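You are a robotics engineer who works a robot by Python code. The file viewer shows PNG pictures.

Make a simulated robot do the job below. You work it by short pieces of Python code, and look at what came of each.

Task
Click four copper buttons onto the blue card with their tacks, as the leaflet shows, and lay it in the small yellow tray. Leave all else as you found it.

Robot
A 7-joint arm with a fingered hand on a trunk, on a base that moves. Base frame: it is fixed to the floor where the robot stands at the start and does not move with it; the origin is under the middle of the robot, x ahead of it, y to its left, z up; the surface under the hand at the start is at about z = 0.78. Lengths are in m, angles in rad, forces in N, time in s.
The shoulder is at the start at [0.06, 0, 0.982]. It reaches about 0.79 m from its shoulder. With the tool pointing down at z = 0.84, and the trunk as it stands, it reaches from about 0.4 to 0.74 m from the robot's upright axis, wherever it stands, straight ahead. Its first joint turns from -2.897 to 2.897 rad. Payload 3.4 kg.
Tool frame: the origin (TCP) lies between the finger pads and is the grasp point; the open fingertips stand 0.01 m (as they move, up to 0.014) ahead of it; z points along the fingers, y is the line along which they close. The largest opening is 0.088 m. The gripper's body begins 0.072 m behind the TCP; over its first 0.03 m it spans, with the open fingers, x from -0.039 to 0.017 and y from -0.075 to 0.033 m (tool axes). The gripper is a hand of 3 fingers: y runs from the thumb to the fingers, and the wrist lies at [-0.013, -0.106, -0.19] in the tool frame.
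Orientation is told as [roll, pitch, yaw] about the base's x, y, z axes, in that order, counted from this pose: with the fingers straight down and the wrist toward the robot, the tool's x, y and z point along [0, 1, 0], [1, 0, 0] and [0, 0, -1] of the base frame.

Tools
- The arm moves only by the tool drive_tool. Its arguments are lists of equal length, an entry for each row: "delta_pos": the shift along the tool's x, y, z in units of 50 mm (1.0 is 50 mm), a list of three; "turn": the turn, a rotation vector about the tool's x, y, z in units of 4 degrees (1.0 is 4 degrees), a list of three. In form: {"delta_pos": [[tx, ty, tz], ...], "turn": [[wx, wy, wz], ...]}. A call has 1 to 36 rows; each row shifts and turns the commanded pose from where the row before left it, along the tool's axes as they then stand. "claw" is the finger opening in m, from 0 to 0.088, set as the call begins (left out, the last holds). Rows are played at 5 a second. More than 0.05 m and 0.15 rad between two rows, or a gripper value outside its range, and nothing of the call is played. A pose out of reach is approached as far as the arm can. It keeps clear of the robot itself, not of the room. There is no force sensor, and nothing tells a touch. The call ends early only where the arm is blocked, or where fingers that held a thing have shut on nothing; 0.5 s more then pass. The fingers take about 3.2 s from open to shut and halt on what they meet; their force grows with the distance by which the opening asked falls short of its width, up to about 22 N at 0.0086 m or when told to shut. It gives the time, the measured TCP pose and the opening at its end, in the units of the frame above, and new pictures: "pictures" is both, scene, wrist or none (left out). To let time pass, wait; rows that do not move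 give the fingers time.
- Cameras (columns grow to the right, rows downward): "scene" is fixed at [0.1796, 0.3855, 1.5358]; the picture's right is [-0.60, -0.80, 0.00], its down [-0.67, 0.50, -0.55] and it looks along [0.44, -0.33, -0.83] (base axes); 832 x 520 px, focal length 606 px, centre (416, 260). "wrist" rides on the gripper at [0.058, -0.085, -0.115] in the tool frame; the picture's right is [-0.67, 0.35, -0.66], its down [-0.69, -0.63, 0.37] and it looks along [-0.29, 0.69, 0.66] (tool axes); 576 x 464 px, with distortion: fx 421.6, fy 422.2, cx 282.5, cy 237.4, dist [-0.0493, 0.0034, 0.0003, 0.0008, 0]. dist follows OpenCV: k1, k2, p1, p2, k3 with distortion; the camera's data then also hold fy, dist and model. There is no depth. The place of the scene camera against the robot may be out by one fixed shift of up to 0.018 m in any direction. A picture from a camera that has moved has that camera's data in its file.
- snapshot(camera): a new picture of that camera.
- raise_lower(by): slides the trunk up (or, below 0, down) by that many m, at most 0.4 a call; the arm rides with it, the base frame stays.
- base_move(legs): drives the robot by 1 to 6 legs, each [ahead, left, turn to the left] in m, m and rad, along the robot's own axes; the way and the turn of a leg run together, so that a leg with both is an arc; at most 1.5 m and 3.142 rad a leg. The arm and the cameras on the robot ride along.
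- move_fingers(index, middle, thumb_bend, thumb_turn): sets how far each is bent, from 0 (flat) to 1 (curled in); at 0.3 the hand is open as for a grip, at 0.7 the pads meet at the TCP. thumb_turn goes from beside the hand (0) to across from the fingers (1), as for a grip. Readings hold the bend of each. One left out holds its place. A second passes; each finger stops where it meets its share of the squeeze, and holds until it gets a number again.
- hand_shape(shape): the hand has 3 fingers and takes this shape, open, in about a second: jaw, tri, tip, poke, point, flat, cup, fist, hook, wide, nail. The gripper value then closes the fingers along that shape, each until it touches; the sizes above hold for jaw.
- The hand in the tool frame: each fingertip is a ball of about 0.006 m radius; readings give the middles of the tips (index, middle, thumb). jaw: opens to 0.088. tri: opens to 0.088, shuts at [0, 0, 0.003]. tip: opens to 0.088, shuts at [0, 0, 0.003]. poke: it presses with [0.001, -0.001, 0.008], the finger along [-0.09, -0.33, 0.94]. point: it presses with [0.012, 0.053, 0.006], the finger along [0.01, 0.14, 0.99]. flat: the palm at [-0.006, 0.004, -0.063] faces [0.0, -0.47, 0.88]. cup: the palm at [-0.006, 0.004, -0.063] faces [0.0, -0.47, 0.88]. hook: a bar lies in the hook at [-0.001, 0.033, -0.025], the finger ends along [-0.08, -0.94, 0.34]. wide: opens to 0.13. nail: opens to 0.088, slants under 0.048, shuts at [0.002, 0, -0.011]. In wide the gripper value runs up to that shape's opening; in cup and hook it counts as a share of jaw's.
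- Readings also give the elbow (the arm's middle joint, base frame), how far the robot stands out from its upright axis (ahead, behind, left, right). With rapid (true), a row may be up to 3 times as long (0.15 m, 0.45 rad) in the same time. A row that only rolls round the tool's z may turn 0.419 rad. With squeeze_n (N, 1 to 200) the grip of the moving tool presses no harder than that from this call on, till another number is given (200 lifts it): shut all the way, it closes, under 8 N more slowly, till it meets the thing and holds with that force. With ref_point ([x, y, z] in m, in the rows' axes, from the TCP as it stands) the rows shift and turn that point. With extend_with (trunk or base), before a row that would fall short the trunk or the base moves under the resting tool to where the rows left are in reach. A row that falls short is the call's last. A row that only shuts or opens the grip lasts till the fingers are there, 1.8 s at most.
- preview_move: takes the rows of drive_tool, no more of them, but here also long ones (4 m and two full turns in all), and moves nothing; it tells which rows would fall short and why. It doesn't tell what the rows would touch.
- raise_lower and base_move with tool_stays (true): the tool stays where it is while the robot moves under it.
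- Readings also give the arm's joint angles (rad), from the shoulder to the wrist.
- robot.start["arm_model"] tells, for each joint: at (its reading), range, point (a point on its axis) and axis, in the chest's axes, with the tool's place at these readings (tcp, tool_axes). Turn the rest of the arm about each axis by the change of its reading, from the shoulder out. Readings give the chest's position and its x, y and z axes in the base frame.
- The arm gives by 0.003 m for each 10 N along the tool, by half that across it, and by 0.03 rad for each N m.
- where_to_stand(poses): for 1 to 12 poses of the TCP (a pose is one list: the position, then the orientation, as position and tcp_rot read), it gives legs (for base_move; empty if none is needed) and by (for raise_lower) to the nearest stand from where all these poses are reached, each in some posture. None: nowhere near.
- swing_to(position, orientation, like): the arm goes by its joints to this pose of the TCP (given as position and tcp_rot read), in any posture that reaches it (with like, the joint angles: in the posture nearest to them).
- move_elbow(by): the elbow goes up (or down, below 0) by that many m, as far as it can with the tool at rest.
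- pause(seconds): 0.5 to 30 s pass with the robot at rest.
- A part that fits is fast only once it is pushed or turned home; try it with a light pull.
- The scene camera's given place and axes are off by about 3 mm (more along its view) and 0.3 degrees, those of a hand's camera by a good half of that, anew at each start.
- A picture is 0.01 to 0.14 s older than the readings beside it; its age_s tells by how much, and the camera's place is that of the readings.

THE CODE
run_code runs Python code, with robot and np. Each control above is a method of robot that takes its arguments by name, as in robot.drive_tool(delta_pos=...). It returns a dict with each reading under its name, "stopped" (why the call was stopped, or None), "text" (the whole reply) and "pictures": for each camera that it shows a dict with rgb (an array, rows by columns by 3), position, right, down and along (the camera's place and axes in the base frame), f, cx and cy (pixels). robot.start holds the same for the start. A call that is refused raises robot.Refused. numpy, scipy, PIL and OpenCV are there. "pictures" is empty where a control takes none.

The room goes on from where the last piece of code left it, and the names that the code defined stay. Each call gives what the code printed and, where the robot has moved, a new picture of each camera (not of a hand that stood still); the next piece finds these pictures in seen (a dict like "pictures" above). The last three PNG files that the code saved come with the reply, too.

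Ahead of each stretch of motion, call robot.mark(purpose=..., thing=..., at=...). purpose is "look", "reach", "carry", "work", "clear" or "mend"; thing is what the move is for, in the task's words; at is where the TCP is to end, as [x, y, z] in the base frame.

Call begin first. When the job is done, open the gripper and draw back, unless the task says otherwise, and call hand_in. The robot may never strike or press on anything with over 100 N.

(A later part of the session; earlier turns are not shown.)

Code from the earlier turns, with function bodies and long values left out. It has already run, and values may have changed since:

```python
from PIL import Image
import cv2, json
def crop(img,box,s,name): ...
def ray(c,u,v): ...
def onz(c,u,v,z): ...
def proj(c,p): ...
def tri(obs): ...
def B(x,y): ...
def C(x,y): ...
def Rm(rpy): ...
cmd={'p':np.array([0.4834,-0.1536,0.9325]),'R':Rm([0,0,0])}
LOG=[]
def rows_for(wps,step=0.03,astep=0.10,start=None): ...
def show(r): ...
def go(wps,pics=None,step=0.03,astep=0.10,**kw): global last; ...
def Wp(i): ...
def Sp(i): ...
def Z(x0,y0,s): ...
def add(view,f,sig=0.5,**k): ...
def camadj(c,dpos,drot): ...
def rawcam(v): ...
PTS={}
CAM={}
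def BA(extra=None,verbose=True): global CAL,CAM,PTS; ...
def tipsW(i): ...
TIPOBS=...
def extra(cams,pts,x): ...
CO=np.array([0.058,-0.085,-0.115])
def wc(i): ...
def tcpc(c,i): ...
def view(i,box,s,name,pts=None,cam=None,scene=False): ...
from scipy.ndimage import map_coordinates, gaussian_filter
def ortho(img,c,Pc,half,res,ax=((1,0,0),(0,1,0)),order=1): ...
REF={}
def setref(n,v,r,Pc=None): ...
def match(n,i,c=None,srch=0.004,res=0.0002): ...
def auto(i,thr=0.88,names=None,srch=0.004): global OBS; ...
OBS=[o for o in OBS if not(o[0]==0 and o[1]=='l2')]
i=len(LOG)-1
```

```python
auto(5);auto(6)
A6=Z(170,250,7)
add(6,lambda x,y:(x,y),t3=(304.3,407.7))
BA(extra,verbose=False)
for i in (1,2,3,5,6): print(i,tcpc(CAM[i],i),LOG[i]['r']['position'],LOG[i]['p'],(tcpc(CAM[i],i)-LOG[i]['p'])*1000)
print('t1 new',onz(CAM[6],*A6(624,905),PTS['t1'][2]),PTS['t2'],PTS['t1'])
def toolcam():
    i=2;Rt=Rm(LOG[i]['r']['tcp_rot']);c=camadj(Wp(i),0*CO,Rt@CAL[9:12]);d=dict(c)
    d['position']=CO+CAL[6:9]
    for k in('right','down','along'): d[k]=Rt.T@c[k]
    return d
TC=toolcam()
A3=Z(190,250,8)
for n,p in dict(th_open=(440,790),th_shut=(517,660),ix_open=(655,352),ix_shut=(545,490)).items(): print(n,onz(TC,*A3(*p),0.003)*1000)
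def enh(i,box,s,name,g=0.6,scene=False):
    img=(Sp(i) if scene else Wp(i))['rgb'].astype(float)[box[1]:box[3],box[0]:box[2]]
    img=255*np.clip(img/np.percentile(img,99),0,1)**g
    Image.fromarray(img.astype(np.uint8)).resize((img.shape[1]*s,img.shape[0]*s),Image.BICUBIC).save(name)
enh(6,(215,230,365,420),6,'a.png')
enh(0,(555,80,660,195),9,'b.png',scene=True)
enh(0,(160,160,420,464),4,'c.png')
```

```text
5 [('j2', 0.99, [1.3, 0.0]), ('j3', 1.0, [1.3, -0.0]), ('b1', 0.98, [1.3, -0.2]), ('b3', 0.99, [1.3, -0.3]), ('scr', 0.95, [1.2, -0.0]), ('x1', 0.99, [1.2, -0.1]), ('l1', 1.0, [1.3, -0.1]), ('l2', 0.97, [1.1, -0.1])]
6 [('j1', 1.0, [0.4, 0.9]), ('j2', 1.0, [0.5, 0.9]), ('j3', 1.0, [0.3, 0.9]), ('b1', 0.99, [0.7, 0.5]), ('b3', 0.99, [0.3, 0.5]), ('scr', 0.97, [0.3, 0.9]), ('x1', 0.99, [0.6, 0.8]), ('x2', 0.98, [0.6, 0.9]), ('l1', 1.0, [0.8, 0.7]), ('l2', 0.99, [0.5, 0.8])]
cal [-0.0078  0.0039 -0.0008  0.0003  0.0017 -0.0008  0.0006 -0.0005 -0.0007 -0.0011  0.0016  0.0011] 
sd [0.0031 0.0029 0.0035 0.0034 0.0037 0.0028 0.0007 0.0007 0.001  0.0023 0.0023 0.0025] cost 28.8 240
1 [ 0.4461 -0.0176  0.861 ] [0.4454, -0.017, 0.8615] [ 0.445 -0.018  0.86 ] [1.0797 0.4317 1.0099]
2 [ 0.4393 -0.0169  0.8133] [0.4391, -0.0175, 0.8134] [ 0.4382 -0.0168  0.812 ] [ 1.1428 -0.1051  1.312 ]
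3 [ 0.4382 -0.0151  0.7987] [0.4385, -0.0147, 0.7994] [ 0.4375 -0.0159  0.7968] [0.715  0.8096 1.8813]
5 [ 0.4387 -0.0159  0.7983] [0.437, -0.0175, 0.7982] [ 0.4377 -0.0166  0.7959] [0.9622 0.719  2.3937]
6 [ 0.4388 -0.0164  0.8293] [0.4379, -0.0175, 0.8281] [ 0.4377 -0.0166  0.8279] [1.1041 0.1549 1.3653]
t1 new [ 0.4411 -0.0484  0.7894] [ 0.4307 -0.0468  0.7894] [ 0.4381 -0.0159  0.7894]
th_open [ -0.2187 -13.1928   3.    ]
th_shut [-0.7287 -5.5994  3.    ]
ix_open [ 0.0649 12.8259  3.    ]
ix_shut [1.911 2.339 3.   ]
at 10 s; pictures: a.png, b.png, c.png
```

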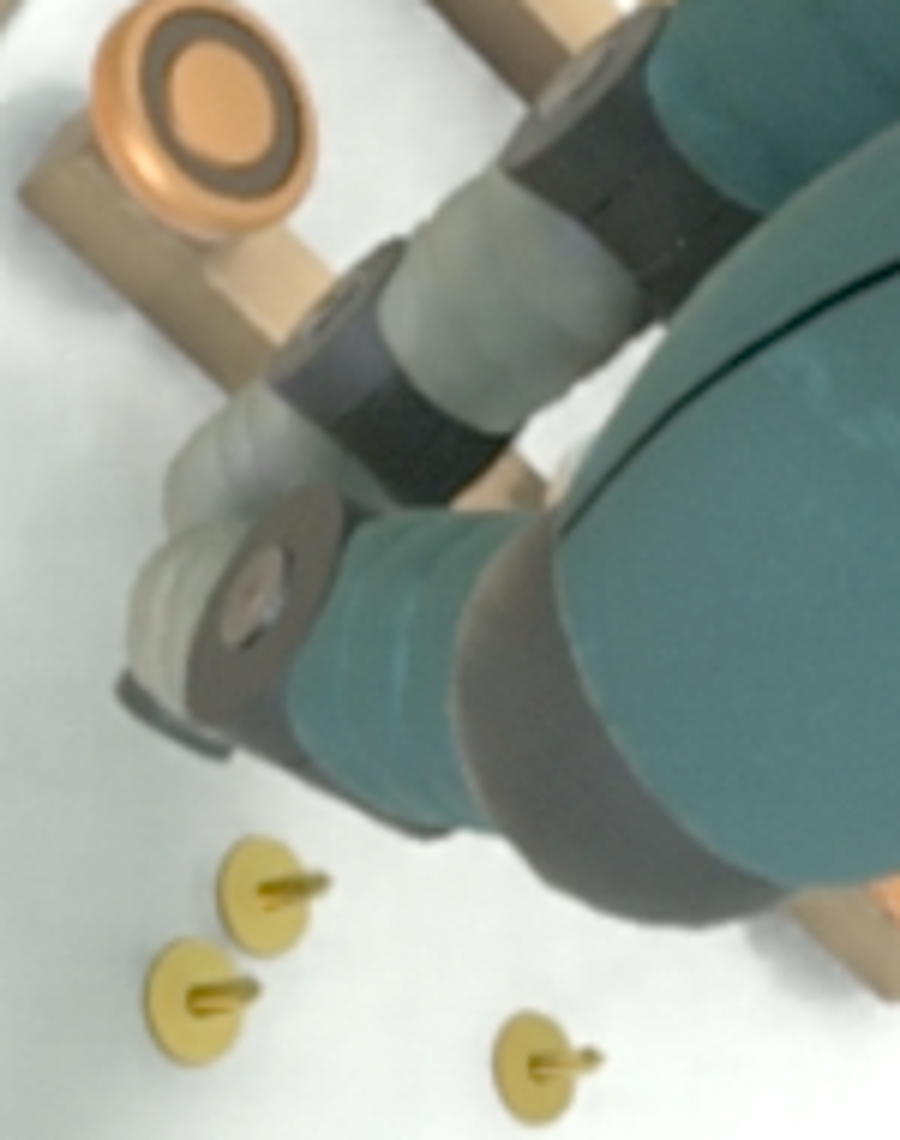

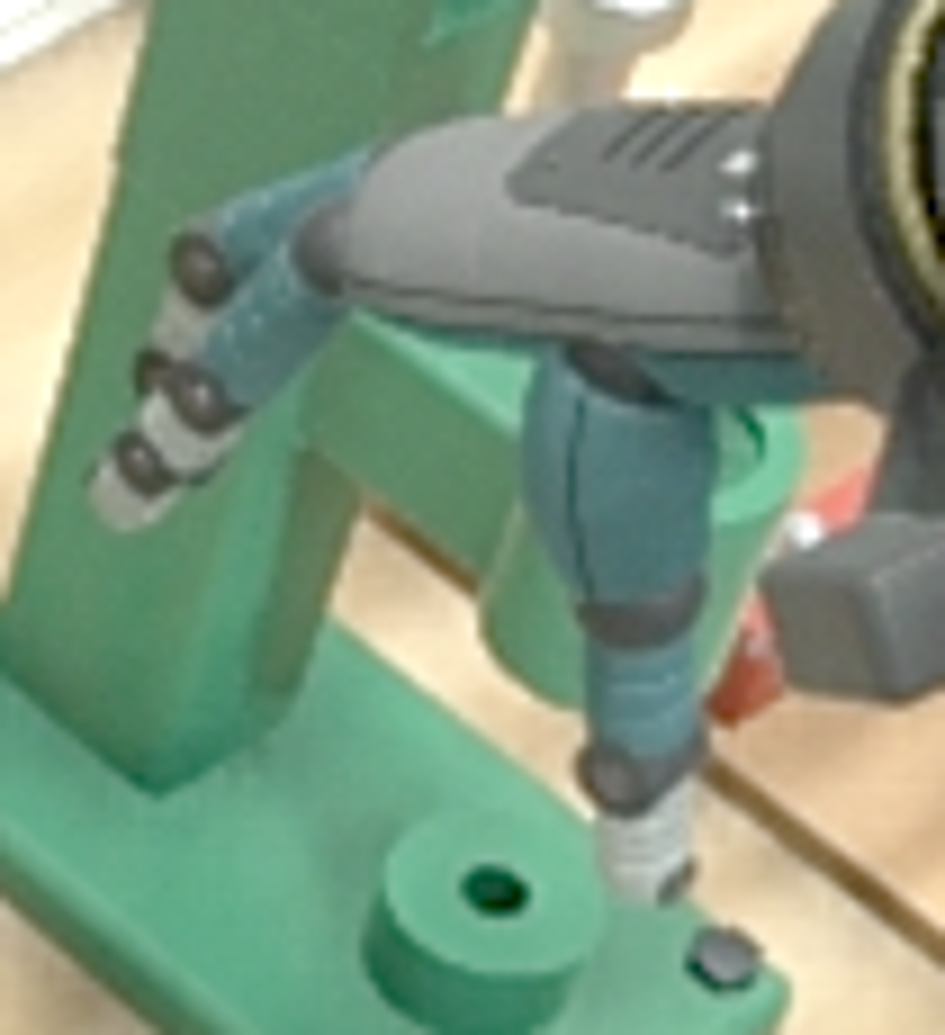

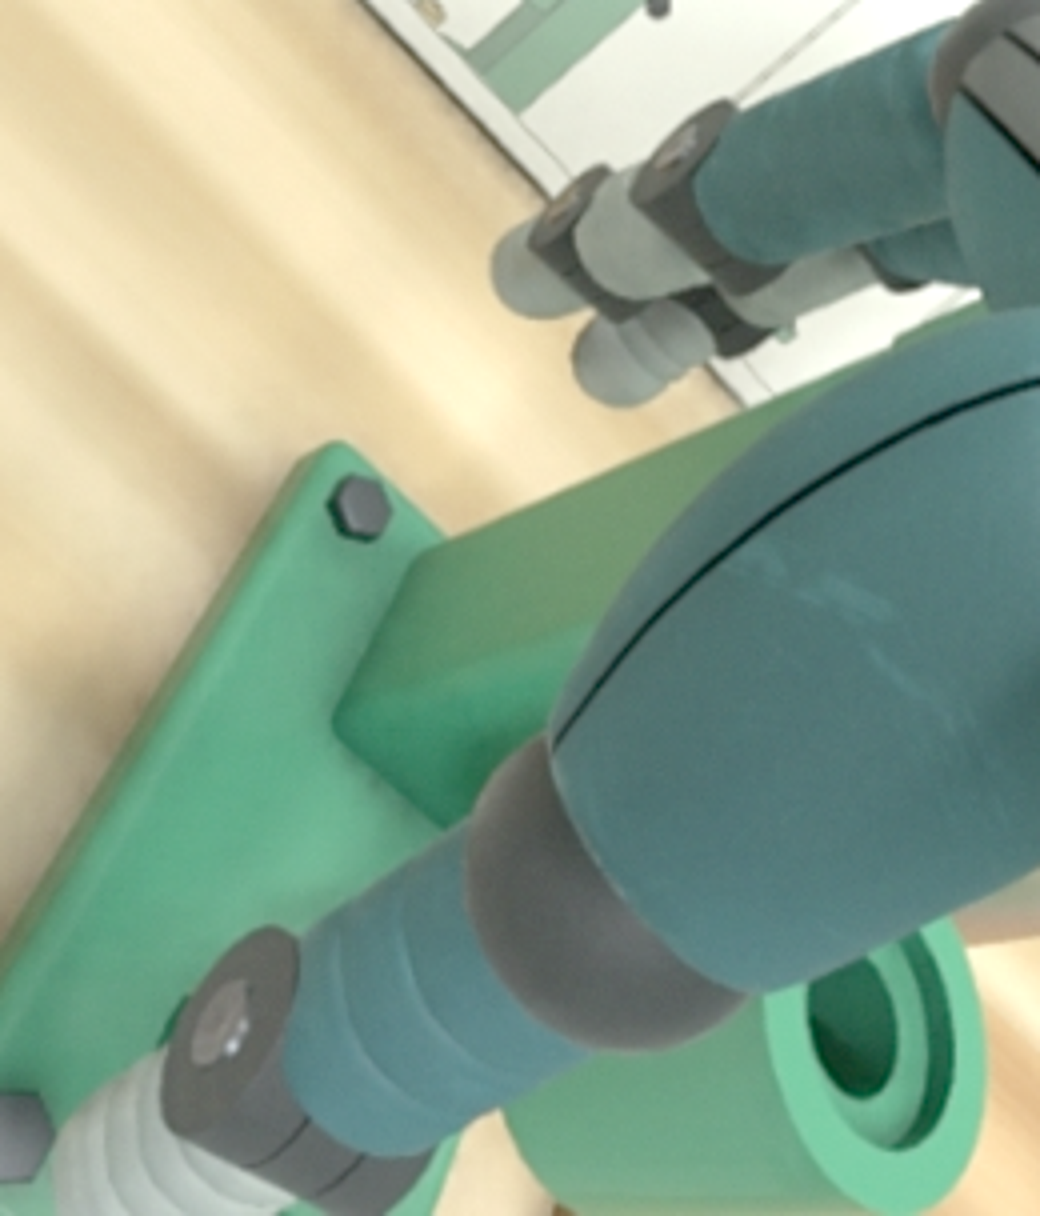

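```python
print('press head',tri([(CAM['S'],632,128),(CAM[0],375,416)]),'base corner',onz(CAM['S'],604,214,0.795),onz(CAM['S'],642,188,0.795))
OFF=np.array([0.0011,0.0002,0.0013])
def prev(wps,**k):
    dp,tn,_,_=rows_for(wps,0.2,0.5); print(robot.preview_move(delta_pos=dp,turn=tn)['text'])
Y=lambda d:[0,0,np.radians(d)]
prev([([0.4435,-0.078,0.825],Y(45)),([0.4435,-0.078,0.798],),([0.4435,-0.078,0.84],),([0.505,0.113,0.84],),([0.505,0.113,0.81],),([0.44,-0.047,0.83],Y(70)),([0.44,-0.047,0.798],),([0.445,0.237,0.84],Y(90)),([0.445,0.237,0.80],Y(90))])
robot.mark(purpose='mend',thing='tack',at=[0.4445,-0.078,0.799])
r=go([([0.4435,-0.078,0.822],Y(45))],claw=0.001,pics='both',astep=0.1)
i=len(LOG)-1;print(r['joint angles'])
auto(i,srch=0.006)
view(i,(170,250,330,400),7,'a.png',list(PTS.values())+list(tipsW(i)))
view(i,(510,210,610,300),11,'c.png',list(tipsW(i)),scene=True)
view(i,(0,0,400,464),3,'b.png',list(PTS.values()))
```

```text
press head (array([ 0.4917, -0.2322,  0.9237]), [array([-0.96,  0.79]), array([3.33, 1.91])]) base corner [ 0.4583 -0.1898  0.795 ] [ 0.4585 -0.2769  0.795 ]
every row is in reach
fingertips at the last pose, as now bent (base frame): [[0.443, 0.239, 0.797], [0.452, 0.234, 0.845], [0.445, 0.23, 0.798]]
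# 7 t 12.7 stop None pos [0.4439, -0.0774, 0.8225] rot [-0.002, 0.0, 0.782] open 0.0 cmd [ 0.4435 -0.078   0.822 ] 
  tips [[0.0025, 0.0011, 0.0029], [-0.0069, -0.0028, -0.0441], [-0.0006, -0.0078, 0.0022]] bend [0.7, 0.97, 0.67, 1.0]
[0.85, 0.363, 0.419, 2.054, 0.777, 0.686, -1.852]
7 [('j2', 0.99, [1.6, 0.6]), ('j3', 0.99, [1.4, 0.6]), ('b1', 0.89, [1.6, -0.7]), ('b3', 0.93, [1.1, -0.6]), ('x1', 0.93, [2.2, 0.2]), ('x2', 0.92, [2.2, 0.6])]
at 13 s; pictures: scene, wrist, a.png, c.png, b.png
```

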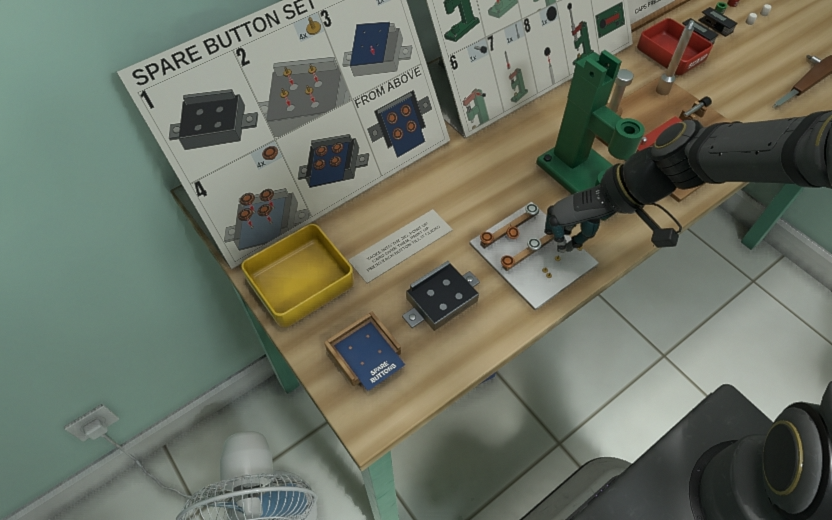

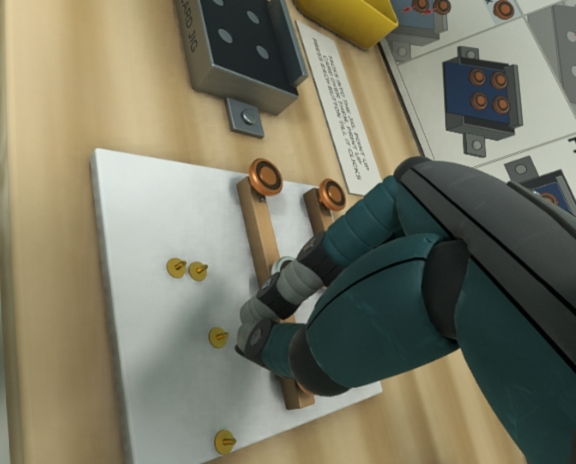

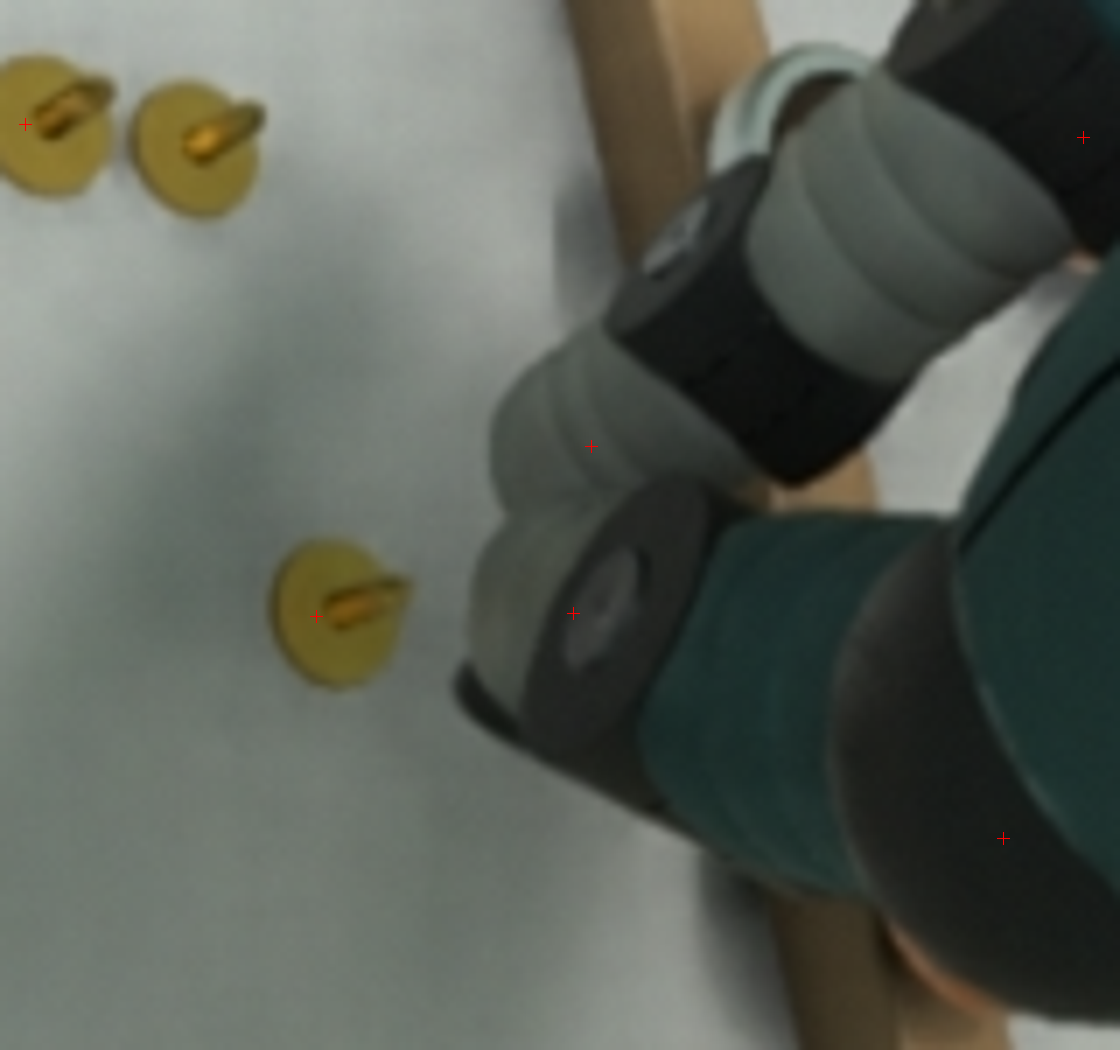

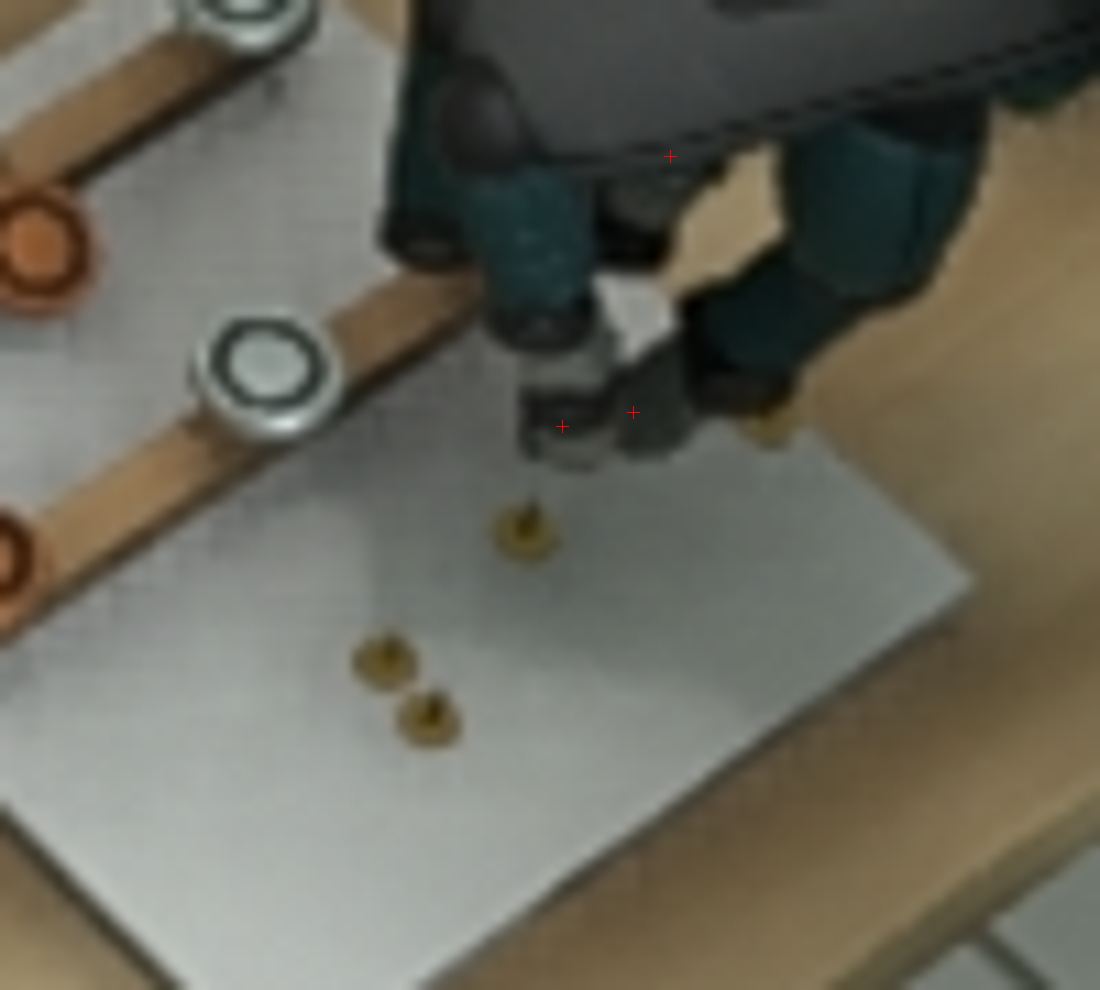

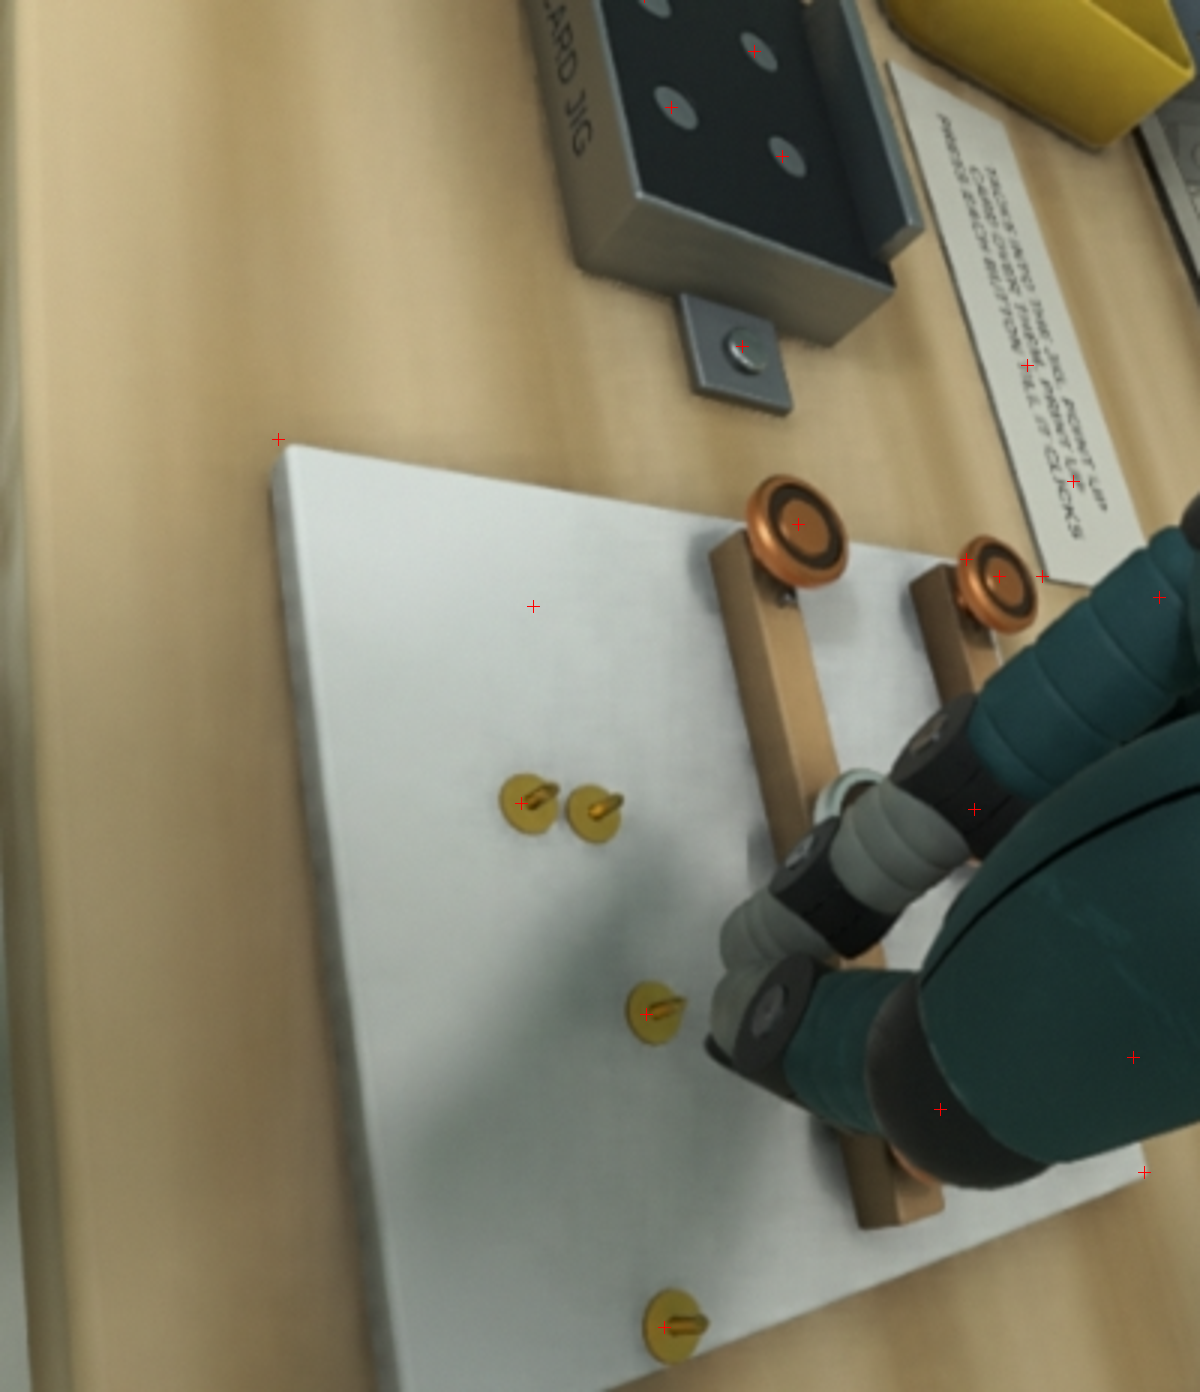

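```python
A7=Z(170,250,7);B7=Z(0,0,3);C7=Z(510,210,11)
add(7,A7,0.4,t3=(338,613),t1b=(196,150)); add(7,B7,0.4,t2=(529,803),t4=(673,1326),j1=(759,51),scr=(751,351))
add(6,A6,0.4,t1b=(624,905)); add(6,Z(215,230,6),0.4,t2=(195,1002))
add('S',C7,0.35,t1b=(386,663))
OBS=[o for o in OBS if o[1]!='c2']
TIPOBS+=[(7,'w',0,*A7(600,445),1.2),(7,'w',2,*A7(594,630),1.2),(7,'s',0,*C7(578,423),0.7),(7,'s',2,*C7(645,415),0.7)]
def extra(cams,pts,x):
    r=[]
    for i in sorted({t[0] for t in TIPOBS}):
      rr=LOG[i]['r'];Rt=Rm(rr['tcp_rot']); tcp=cams[i]['position']-Rt@(CO+x[6:9])
      for f in (0,2):
        w=[t for t in TIPOBS if t[:3]==(i,'w',f)][0]; s=[t for t in TIPOBS if t[:3]==(i,'s',f)][0]
        pr=tcp+Rt@np.array(rr['fingertips'][f])
        r+=list((proj(cams[i],pr)-w[3:5])/2.2)
        o,d=ray(cams[i],*w[3:5]); pw=o+d*((pr-o)@d)
        r+=list((proj(cams['S'],pw)-s[3:5])/s[5])
    for a,b in (('t1','t2'),('t1','t3'),('t1','t4'),('t1','t1b'),('j1','j2'),('j1','j3'),('j1','j4'),('c1','c4'),('l1','l2'),('l1','x1'),('l1','x2'),('b1','b3'),('b1','b4')): r.append((pts[a][2]-pts[b][2])/0.0002)
    return r
BA(extra)
for i in (1,2,3,5,6,7): print(i,tcpc(CAM[i],i),LOG[i]['r']['position'],LOG[i]['p'],(tcpc(CAM[i],i)-LOG[i]['p'])*1000)
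TC=toolcam()
for t in TIPOBS:
    if t[1]=='w': print(t[:3],onz(TC,*t[3:5],0.003 if t[2]==0 else 0.0022)*1000,LOG[t[0]]['r']['fingertips'][t[2]])
for h in (0.006,0.007,0.008,0.009): print(h,(proj(CAM[7],PTS['t3']+[0,0,h])+.5-[170,250])*7)
enh(7,(155,245,225,295),16,'a.png')
enh(7,(200,290,290,370),12,'b.png')
```

```text
cal [-0.0073  0.0035 -0.0021  0.0006  0.0006 -0.0013  0.0008  0.0002 -0.0005 -0.0011  0.0026  0.0017] 
sd [0.0029 0.0028 0.0033 0.0032 0.0032 0.0027 0.0005 0.0006 0.0007 0.0017 0.0017 0.0024] cost 35.3 283
b1 [ 0.5301 -0.0092  0.8078] [0.5638 0.463  0.6728] []
b2 [ 0.5165 -0.0517  0.798 ] [0.6912 0.5186 1.1112] []
b3 [ 0.4794 -0.0057  0.8079] [0.4912 0.4274 0.663 ] []
b4 [ 0.4788 -0.0995  0.8078] [0.5539 0.5086 0.6983] []
c1 [0.5472 0.0067 0.7889] [0.9754 0.5702 0.9956] []
c4 [ 0.5481 -0.1209  0.7889] [0.7812 0.6389 1.0055] []
j1 [0.5055 0.1138 0.8035] [0.6892 0.6423 0.7673] []
j2 [0.5054 0.0858 0.8035] [0.6578 0.5712 0.7637] []
j3 [0.4775 0.0857 0.8035] [0.6224 0.5585 0.7644] []
j4 [0.4775 0.1138 0.8036] [0.6934 0.6541 0.7828] []
l1 [0.6337 0.01   0.7828] [0.8336 0.6404 0.8067] []
l2 [0.5829 0.0101 0.7828] [0.7866 0.5664 0.8227] []
s1 [ 0.5289 -0.0997  0.8074] [0.808  0.5699 1.2822] []
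scr [0.4983 0.0479 0.7867] [0.6222 0.5043 0.7683] []
t1 [ 0.4387 -0.0155  0.7895] [0.489  0.425  0.6472] []
t1b [ 0.4417 -0.0481  0.7894] [0.4867 0.4247 0.6566] []
t2 [ 0.4314 -0.0464  0.7895] [0.4794 0.4182 0.6512] []
t3 [ 0.4453 -0.0774  0.7895] [0.4908 0.4301 0.6508] [(3, np.float64(1.2))]
t4 [ 0.4391 -0.1171  0.7895] [0.522  0.4562 0.6695] []
x1 [0.6096 0.0404 0.7829] [0.8206 0.6205 0.8092] []
x2 [0.6057 0.0753 0.7829] [0.8468 0.6684 0.8192] []
0 [ 0.4406  0.3609  0.1368  0.4764 -0.7397  0.2242]
1 [ 0.1274 -0.179   0.338  -0.4323  0.1983 -0.4035]
2 [-0.3084  0.25   -0.0671 -0.191  -0.099   0.3094]
3 [ 0.6222 -0.1581  0.0958  0.0823  0.2411  0.378 ]
5 [-0.6699  0.217  -0.0724  0.1878 -0.3643 -0.1145]
6 [ 0.1442 -0.5908 -0.1196 -0.2093 -0.0169 -0.5057]
7 [-0.3697  0.0242 -0.3011 -0.1783  0.7324 -0.0827]
1 [ 0.4462 -0.0176  0.8611] [0.4454, -0.017, 0.8615] [ 0.445 -0.018  0.86 ] [1.2002 0.4211 1.0651]
2 [ 0.4395 -0.0169  0.8134] [0.4391, -0.0175, 0.8134] [ 0.4382 -0.0168  0.812 ] [ 1.2645 -0.0798  1.376 ]
3 [ 0.4383 -0.0151  0.7987] [0.4385, -0.0147, 0.7994] [ 0.4375 -0.0159  0.7968] [0.7952 0.8121 1.9389]
5 [ 0.4387 -0.0159  0.7984] [0.437, -0.0175, 0.7982] [ 0.4377 -0.0166  0.7959] [1.003  0.7171 2.4547]
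6 [ 0.4388 -0.0165  0.8294] [0.4379, -0.0175, 0.8281] [ 0.4377 -0.0166  0.8279] [1.1171 0.1094 1.5075]
7 [ 0.4433 -0.0769  0.8236] [0.4439, -0.0774, 0.8225] [ 0.4435 -0.078   0.822 ] [-0.2271  1.1092  1.6152]
(2, 'w', 0) [ 0.2414 13.3953  3.    ] [0.0004, 0.0128, 0.0026]
(2, 'w', 2) [  0.4839 -13.3999   2.2   ] [-0.0003, -0.0139, 0.0023]
(1, 'w', 0) [ 0.3612 16.1814  3.    ] [0.0009, 0.016, 0.0032]
(1, 'w', 2) [  0.6447 -16.1899   2.2   ] [-0.0009, -0.0162, 0.0024]
(7, 'w', 0) [2.6844 1.2845 3.    ] [0.0025, 0.0011, 0.0029]
(7, 'w', 2) [-1.3873 -7.9476  2.2   ] [-0.0006, -0.0078, 0.0022]
0.006 [391.591  593.0987]
0.007 [401.262 589.501]
0.008 [411.01  585.874]
0.009 [420.8359 582.2174]
at 13 s; pictures: a.png, b.png
```

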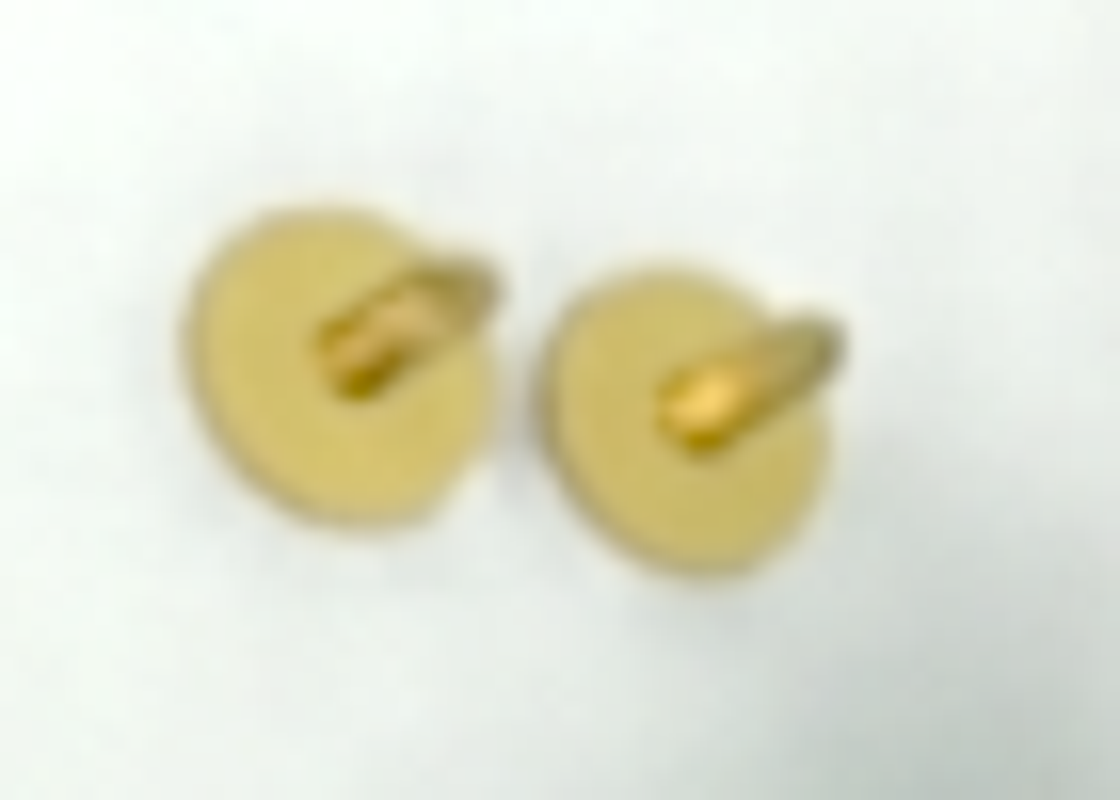

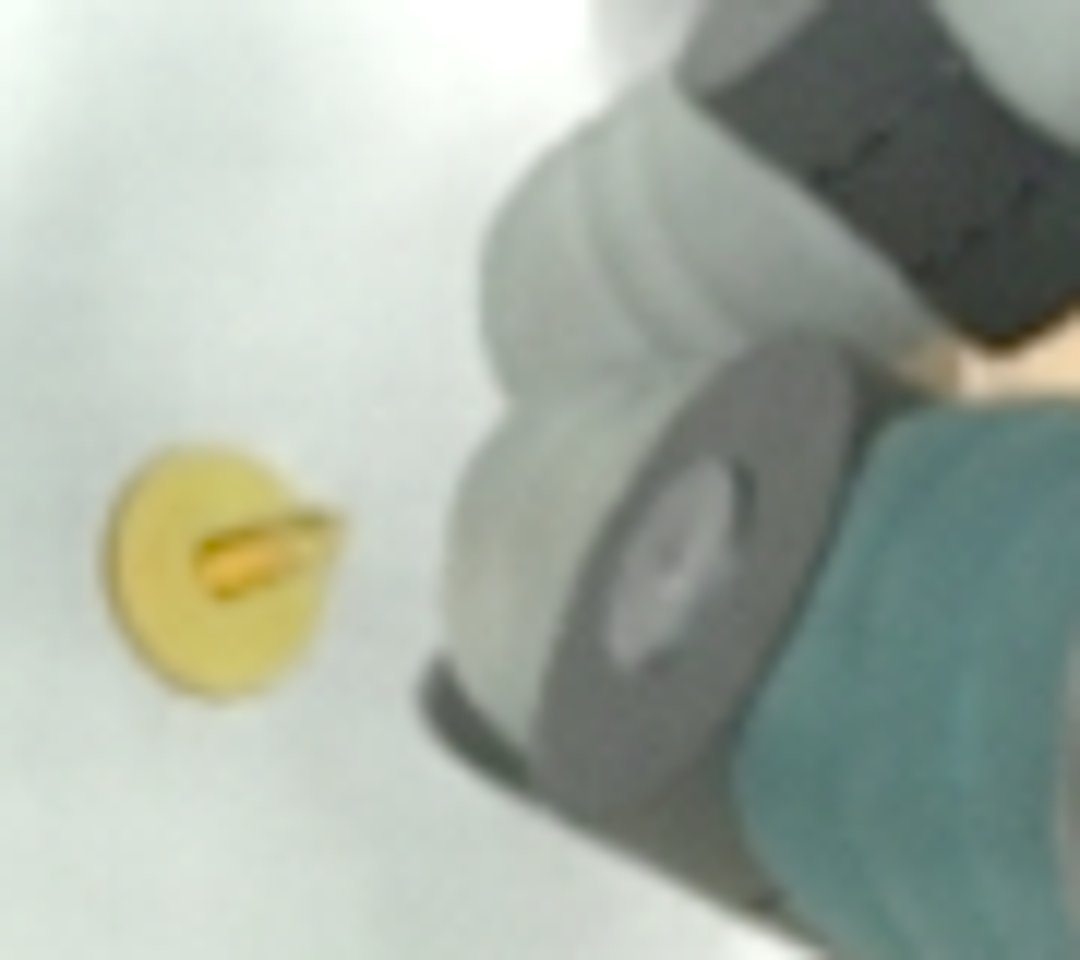

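```python
r=go([(cmd['p'],)],claw=0.002,squeeze_n=2,pics='wrist')
i=len(LOG)-1
enh(i,(200,290,290,370),12,'b.png')
```

```text
# 8 t 13.9 stop None pos [0.4439, -0.0774, 0.8225] rot [-0.002, 0.0, 0.78] open 0.0057 cmd [ 0.4435 -0.078   0.822 ] 
  tips [[0.0006, 0.0097, 0.0041], [-0.0067, -0.0032, -0.0402], [-0.0003, -0.0101, 0.0014]] bend [0.66, 0.93, 0.67, 1.0]
at 14 s; pictures: scene, wrist, b.png
```

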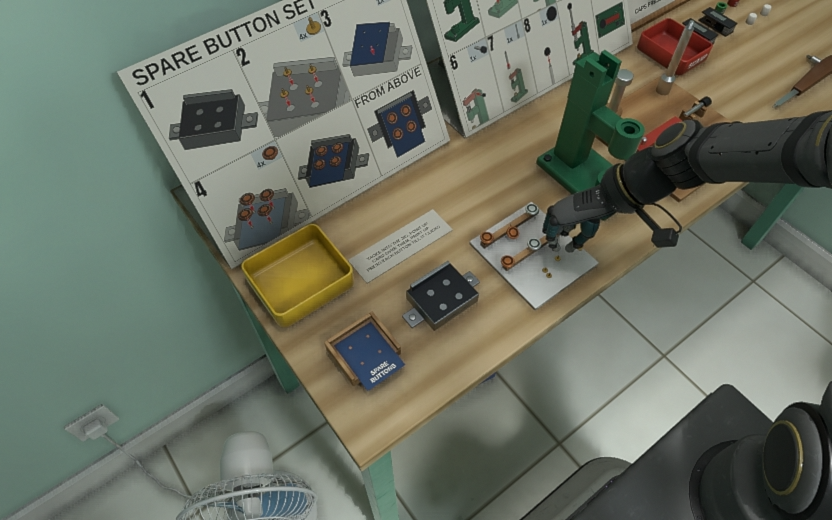

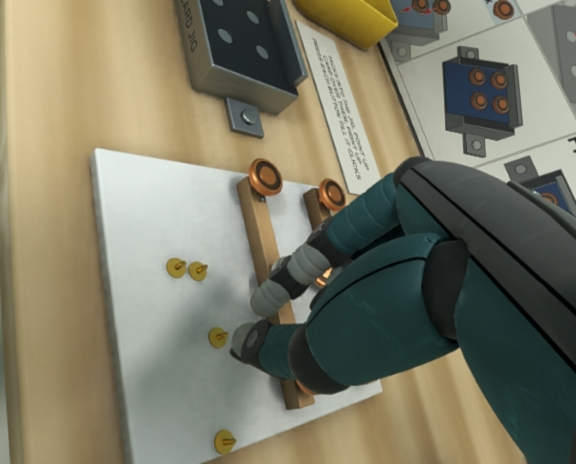

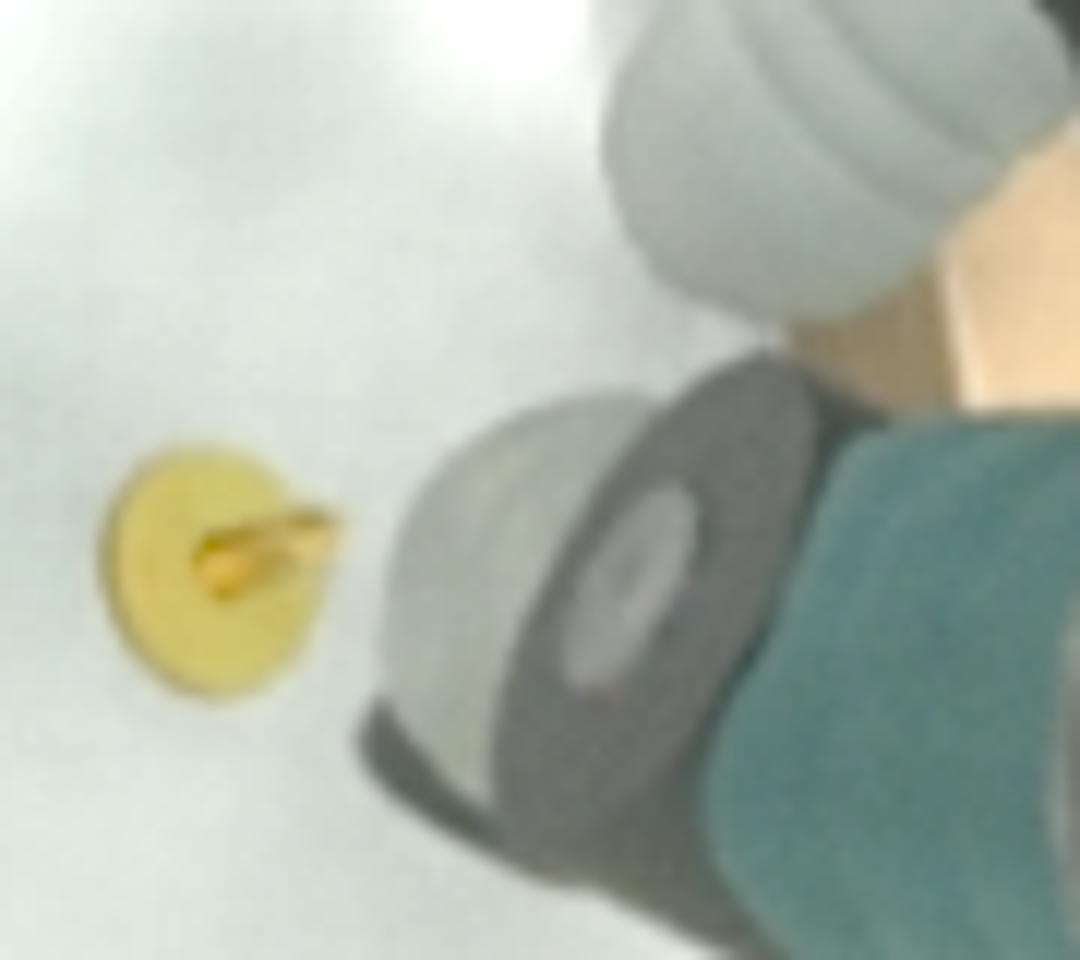

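```python
def snap(cam='wrist'):
    r=robot.snapshot(camera=cam); return r
r=snap();print(r['text']);print(r.keys())
img=r['pictures']['wrist']['rgb']
crop(img,(200,280,300,370),11,'b.png')
```

```text
taken
dict_keys(['stopped', 'text', 'taken', 'pictures'])
at 14 s; pictures: b.png
```

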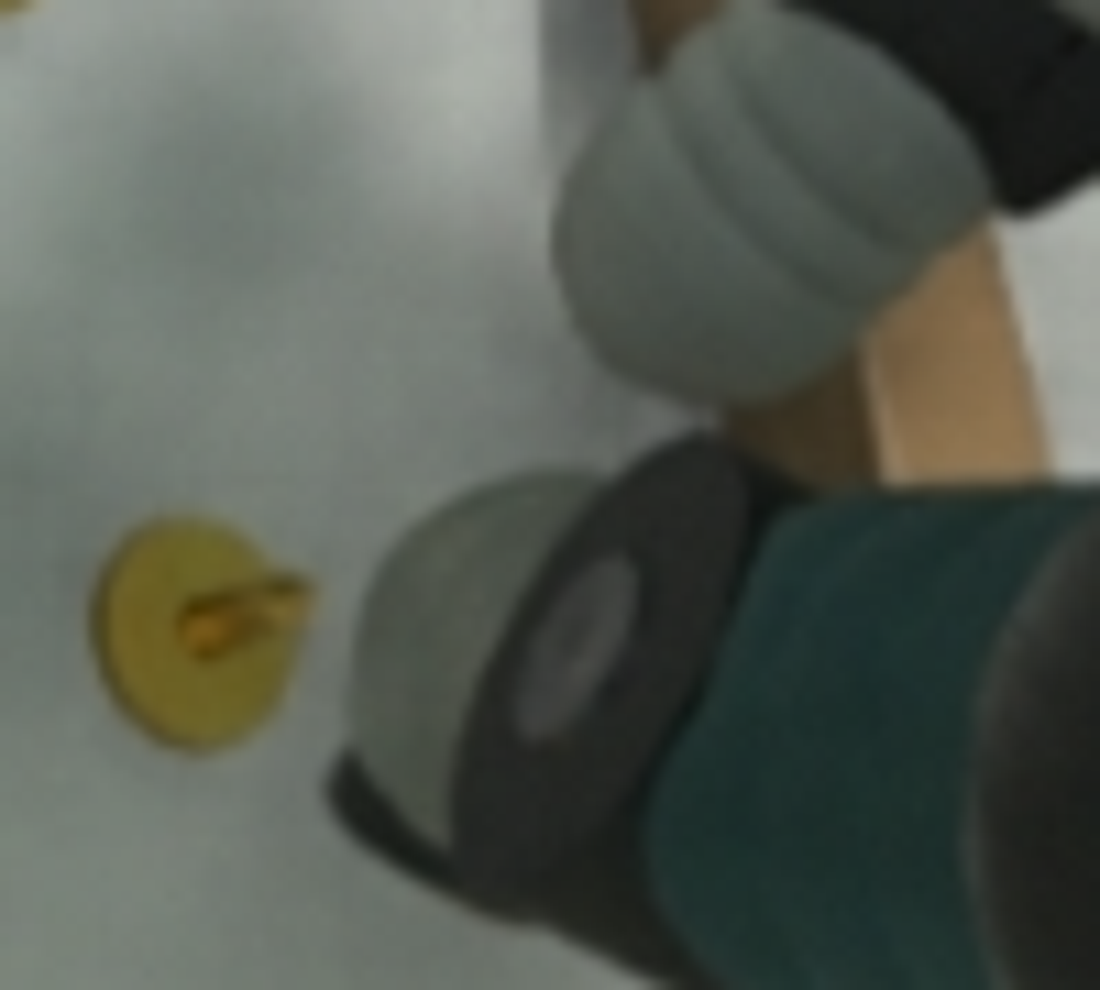

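```python
OFF=np.array([0.0,0.001,0.0015])
r=go([(np.array([0.4453,-0.0774,0.813])-OFF,)],claw=0.002,step=0.002,pics='wrist')
i=len(LOG)-1
crop(Wp(i)['rgb'],(200,280,300,370),11,'b.png')
```

```text
# 9 t 15.5 stop None pos [0.4456, -0.0781, 0.8135] rot [-0.002, 0.0, 0.78] open 0.0044 cmd [ 0.4453 -0.0784  0.8115] 
  tips [[0.0007, 0.0072, 0.0032], [-0.0067, -0.0032, -0.0402], [0.0001, -0.008, 0.0022]] bend [0.69, 0.93, 0.69, 1.0]
at 16 s; pictures: scene, wrist, b.png
```

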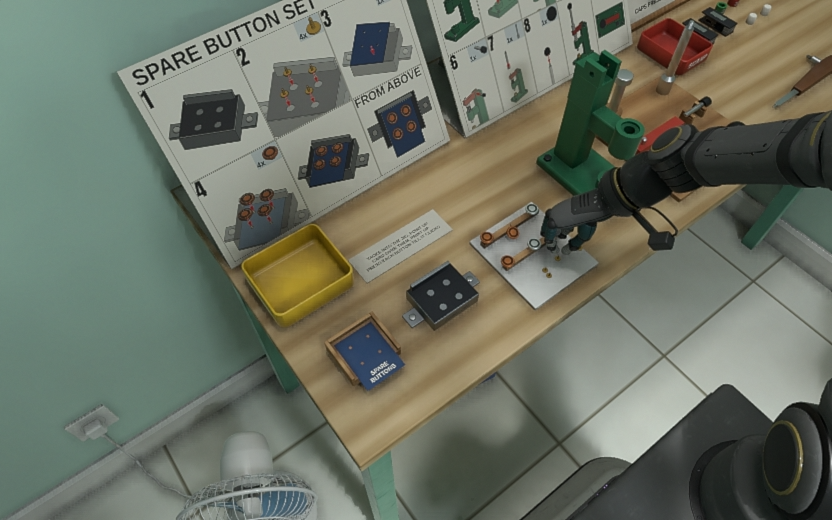

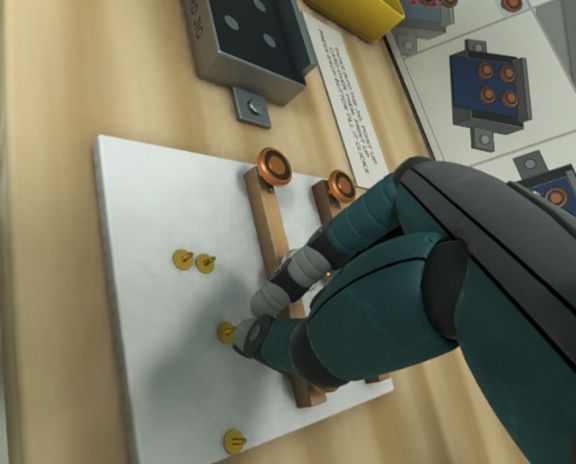

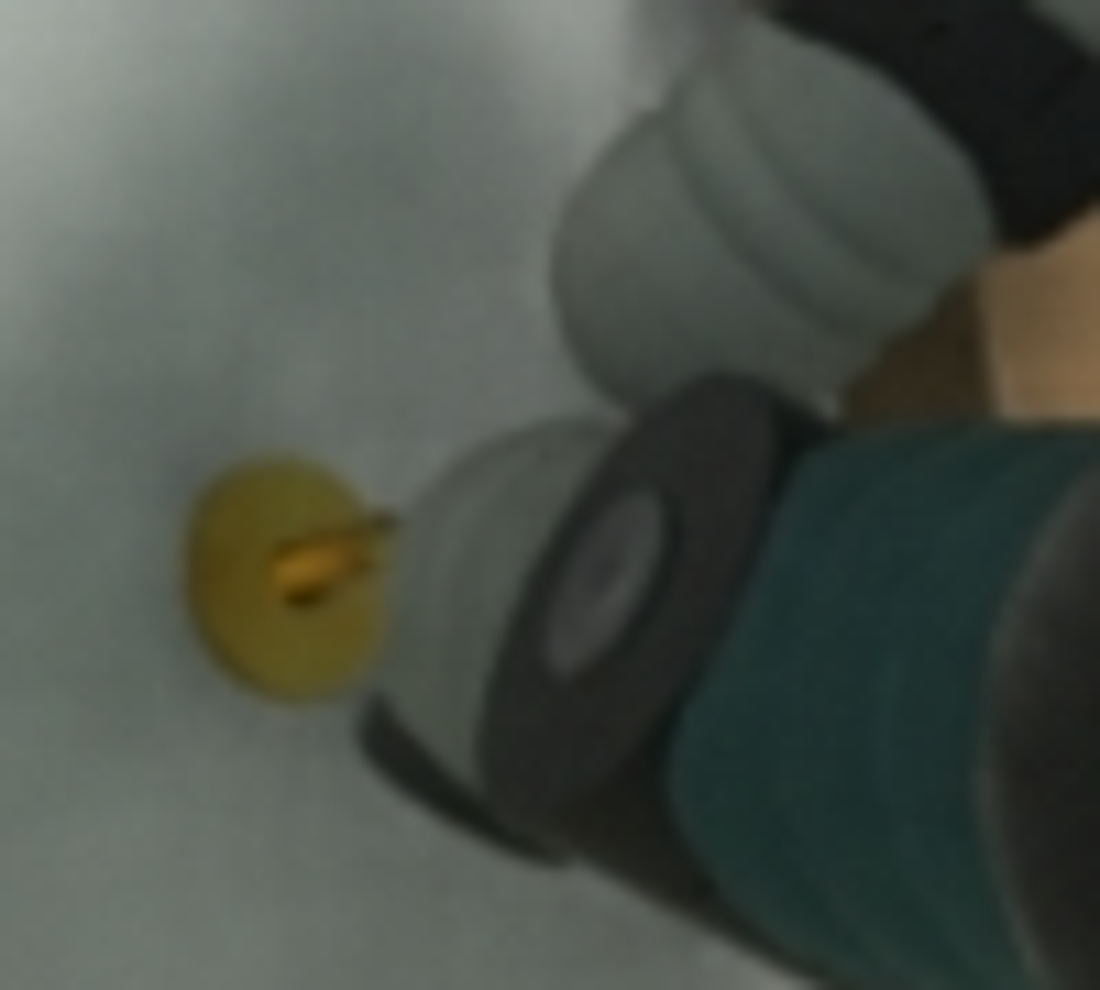

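```python
A9=Z(200,280,11)
for n,(a,b) in dict(v8=((722,235),(560,680)),v9=((722,272),(592,630))).items():
    pa=onz(TC,*A9(*a),0.0032);pb=onz(TC,*A9(*b),0.0022);print(n,pa*1000,pb*1000,np.linalg.norm(pa-pb)*1000)
def tackfit(i,guess,z=None,c=None,dbg=None):
    # fits the head's outline (r 4.5 mm) in the rectified picture
    c=c or wc(i); z=guess[2] if z is None else z; res=0.0001
    I=np.nan_to_num(ortho(Wp(i)['rgb'],c,[guess[0],guess[1],z],0.009,res))
    yel=cv2.GaussianBlur(((I[...,0]+I[...,1])/2-I[...,2])/(I.mean(2)+10),(0,0),1.5)
    n=yel.shape[0]//2; th=np.linspace(0,2*np.pi,72,endpoint=False)
    def score(q):
        f=lambda R:map_coordinates(yel,[q[0]+R*np.cos(th),q[1]+R*np.sin(th)],order=1)
        return -np.mean(f(41)-f(49))
    g=[(score((a,b)),a,b) for a in range(n-36,n+37,3) for b in range(n-36,n+37,3)]
    from scipy.optimize import minimize
    s=minimize(score,min(g)[1:],method='Nelder-Mead')
    p=np.array([guess[0]-(s.x[0]-n)*res,guess[1]-(s.x[1]-n)*res,z])
    return p,-s.fun
def addtacks(i,names):
    global OBS
    for n in names:
        p,q=tackfit(i,PTS[n]); print(n,np.round((p-PTS[n])*1000,2),round(q,2))
        OBS=[o for o in OBS if not(o[0]==i and o[1]==n)]; OBS.append((i,n,*proj(wc(i),p),0.3))
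addtacks(7,['t1b','t2','t3','t4']);addtacks(6,['t1b','t2','t3']);addtacks(1,['t1','t2','t3']);addtacks(3,['t3']);addtacks(5,['t2','t3'])
auto(9);addtacks(9,['t1b','t2','t3','t4'])
BA(extra,verbose=False)
def rep(*ii):
    for i in ii: print(i,'tcp',tcpc(CAM[i],i),'read',LOG[i]['r']['position'],'off',(tcpc(CAM[i],i)-LOG[i]['p'])*1000)
rep(3,5,6,7,9);print(PTS['t3'])
```

```text
v8 [1.2518 8.7002 3.2   ] [-0.3139 -9.5758  2.2   ] 18.37016919350645
v9 [0.6098 7.5285 3.2   ] [-0.5406 -7.3891  2.2   ] 14.99529144570269
t1b [-0.06 -0.    0.  ] 0.33
t2 [ 0.08 -0.1   0.  ] 0.36
t3 [0.05 0.05 0.  ] 0.35
t4 [-0.02 -0.04  0.  ] 0.37
t1b [-0.08  0.11  0.  ] 0.34
t2 [0.07 0.1  0.  ] 0.35
t3 [0.11 0.25 0.  ] 0.3
t1 [-0.25 -0.14  0.  ] 0.34
t2 [0.04 0.1  0.  ] 0.35
t3 [0.1  0.35 0.  ] 0.29
t3 [0.33 0.72 0.  ] 0.22
t2 [0.22 0.2  0.  ] 0.36
t3 [0.18 0.53 0.  ] 0.3
9 [('j2', 0.98, [0.4, 0.4]), ('j3', 0.98, [0.4, 0.4]), ('b3', 0.92, [0.1, 0.6]), ('x1', 0.93, [0.3, 0.7]), ('x2', 0.92, [0.3, 0.8]), ('l1', 0.91, [2.1, -0.3])]
t1b [0.53 0.82 0.  ] 0.33
t2 [0.72 0.77 0.  ] 0.35
t3 [0.63 0.96 0.  ] 0.36
t4 [0.55 1.05 0.  ] 0.37
cal [-0.0085  0.0037 -0.0025  0.0006 -0.001  -0.0011  0.001  -0.0001 -0.0006 -0.0018  0.0026  0.0018] 
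sd [0.0028 0.0028 0.0032 0.0031 0.0031 0.0027 0.0005 0.0006 0.0007 0.0016 0.0015 0.0024] cost 50.3 313
3 tcp [ 0.4381 -0.015   0.7989] read [0.4385, -0.0147, 0.7994] off [0.5562 0.8571 2.1206]
5 tcp [ 0.4386 -0.0159  0.7984] read [0.437, -0.0175, 0.7982] off [0.9299 0.7447 2.5197]
6 tcp [ 0.4389 -0.0164  0.8293] read [0.4379, -0.0175, 0.8281] off [1.2204 0.1534 1.4199]
7 tcp [ 0.4436 -0.0765  0.8234] read [0.4439, -0.0774, 0.8225] off [0.0602 1.4638 1.4021]
9 tcp [ 0.4459 -0.0771  0.8139] read [0.4456, -0.0781, 0.8135] off [0.585  1.2603 2.3794]
[ 0.4454 -0.077   0.7895]
at 16 s; pictures: none, as the robot has not moved
```

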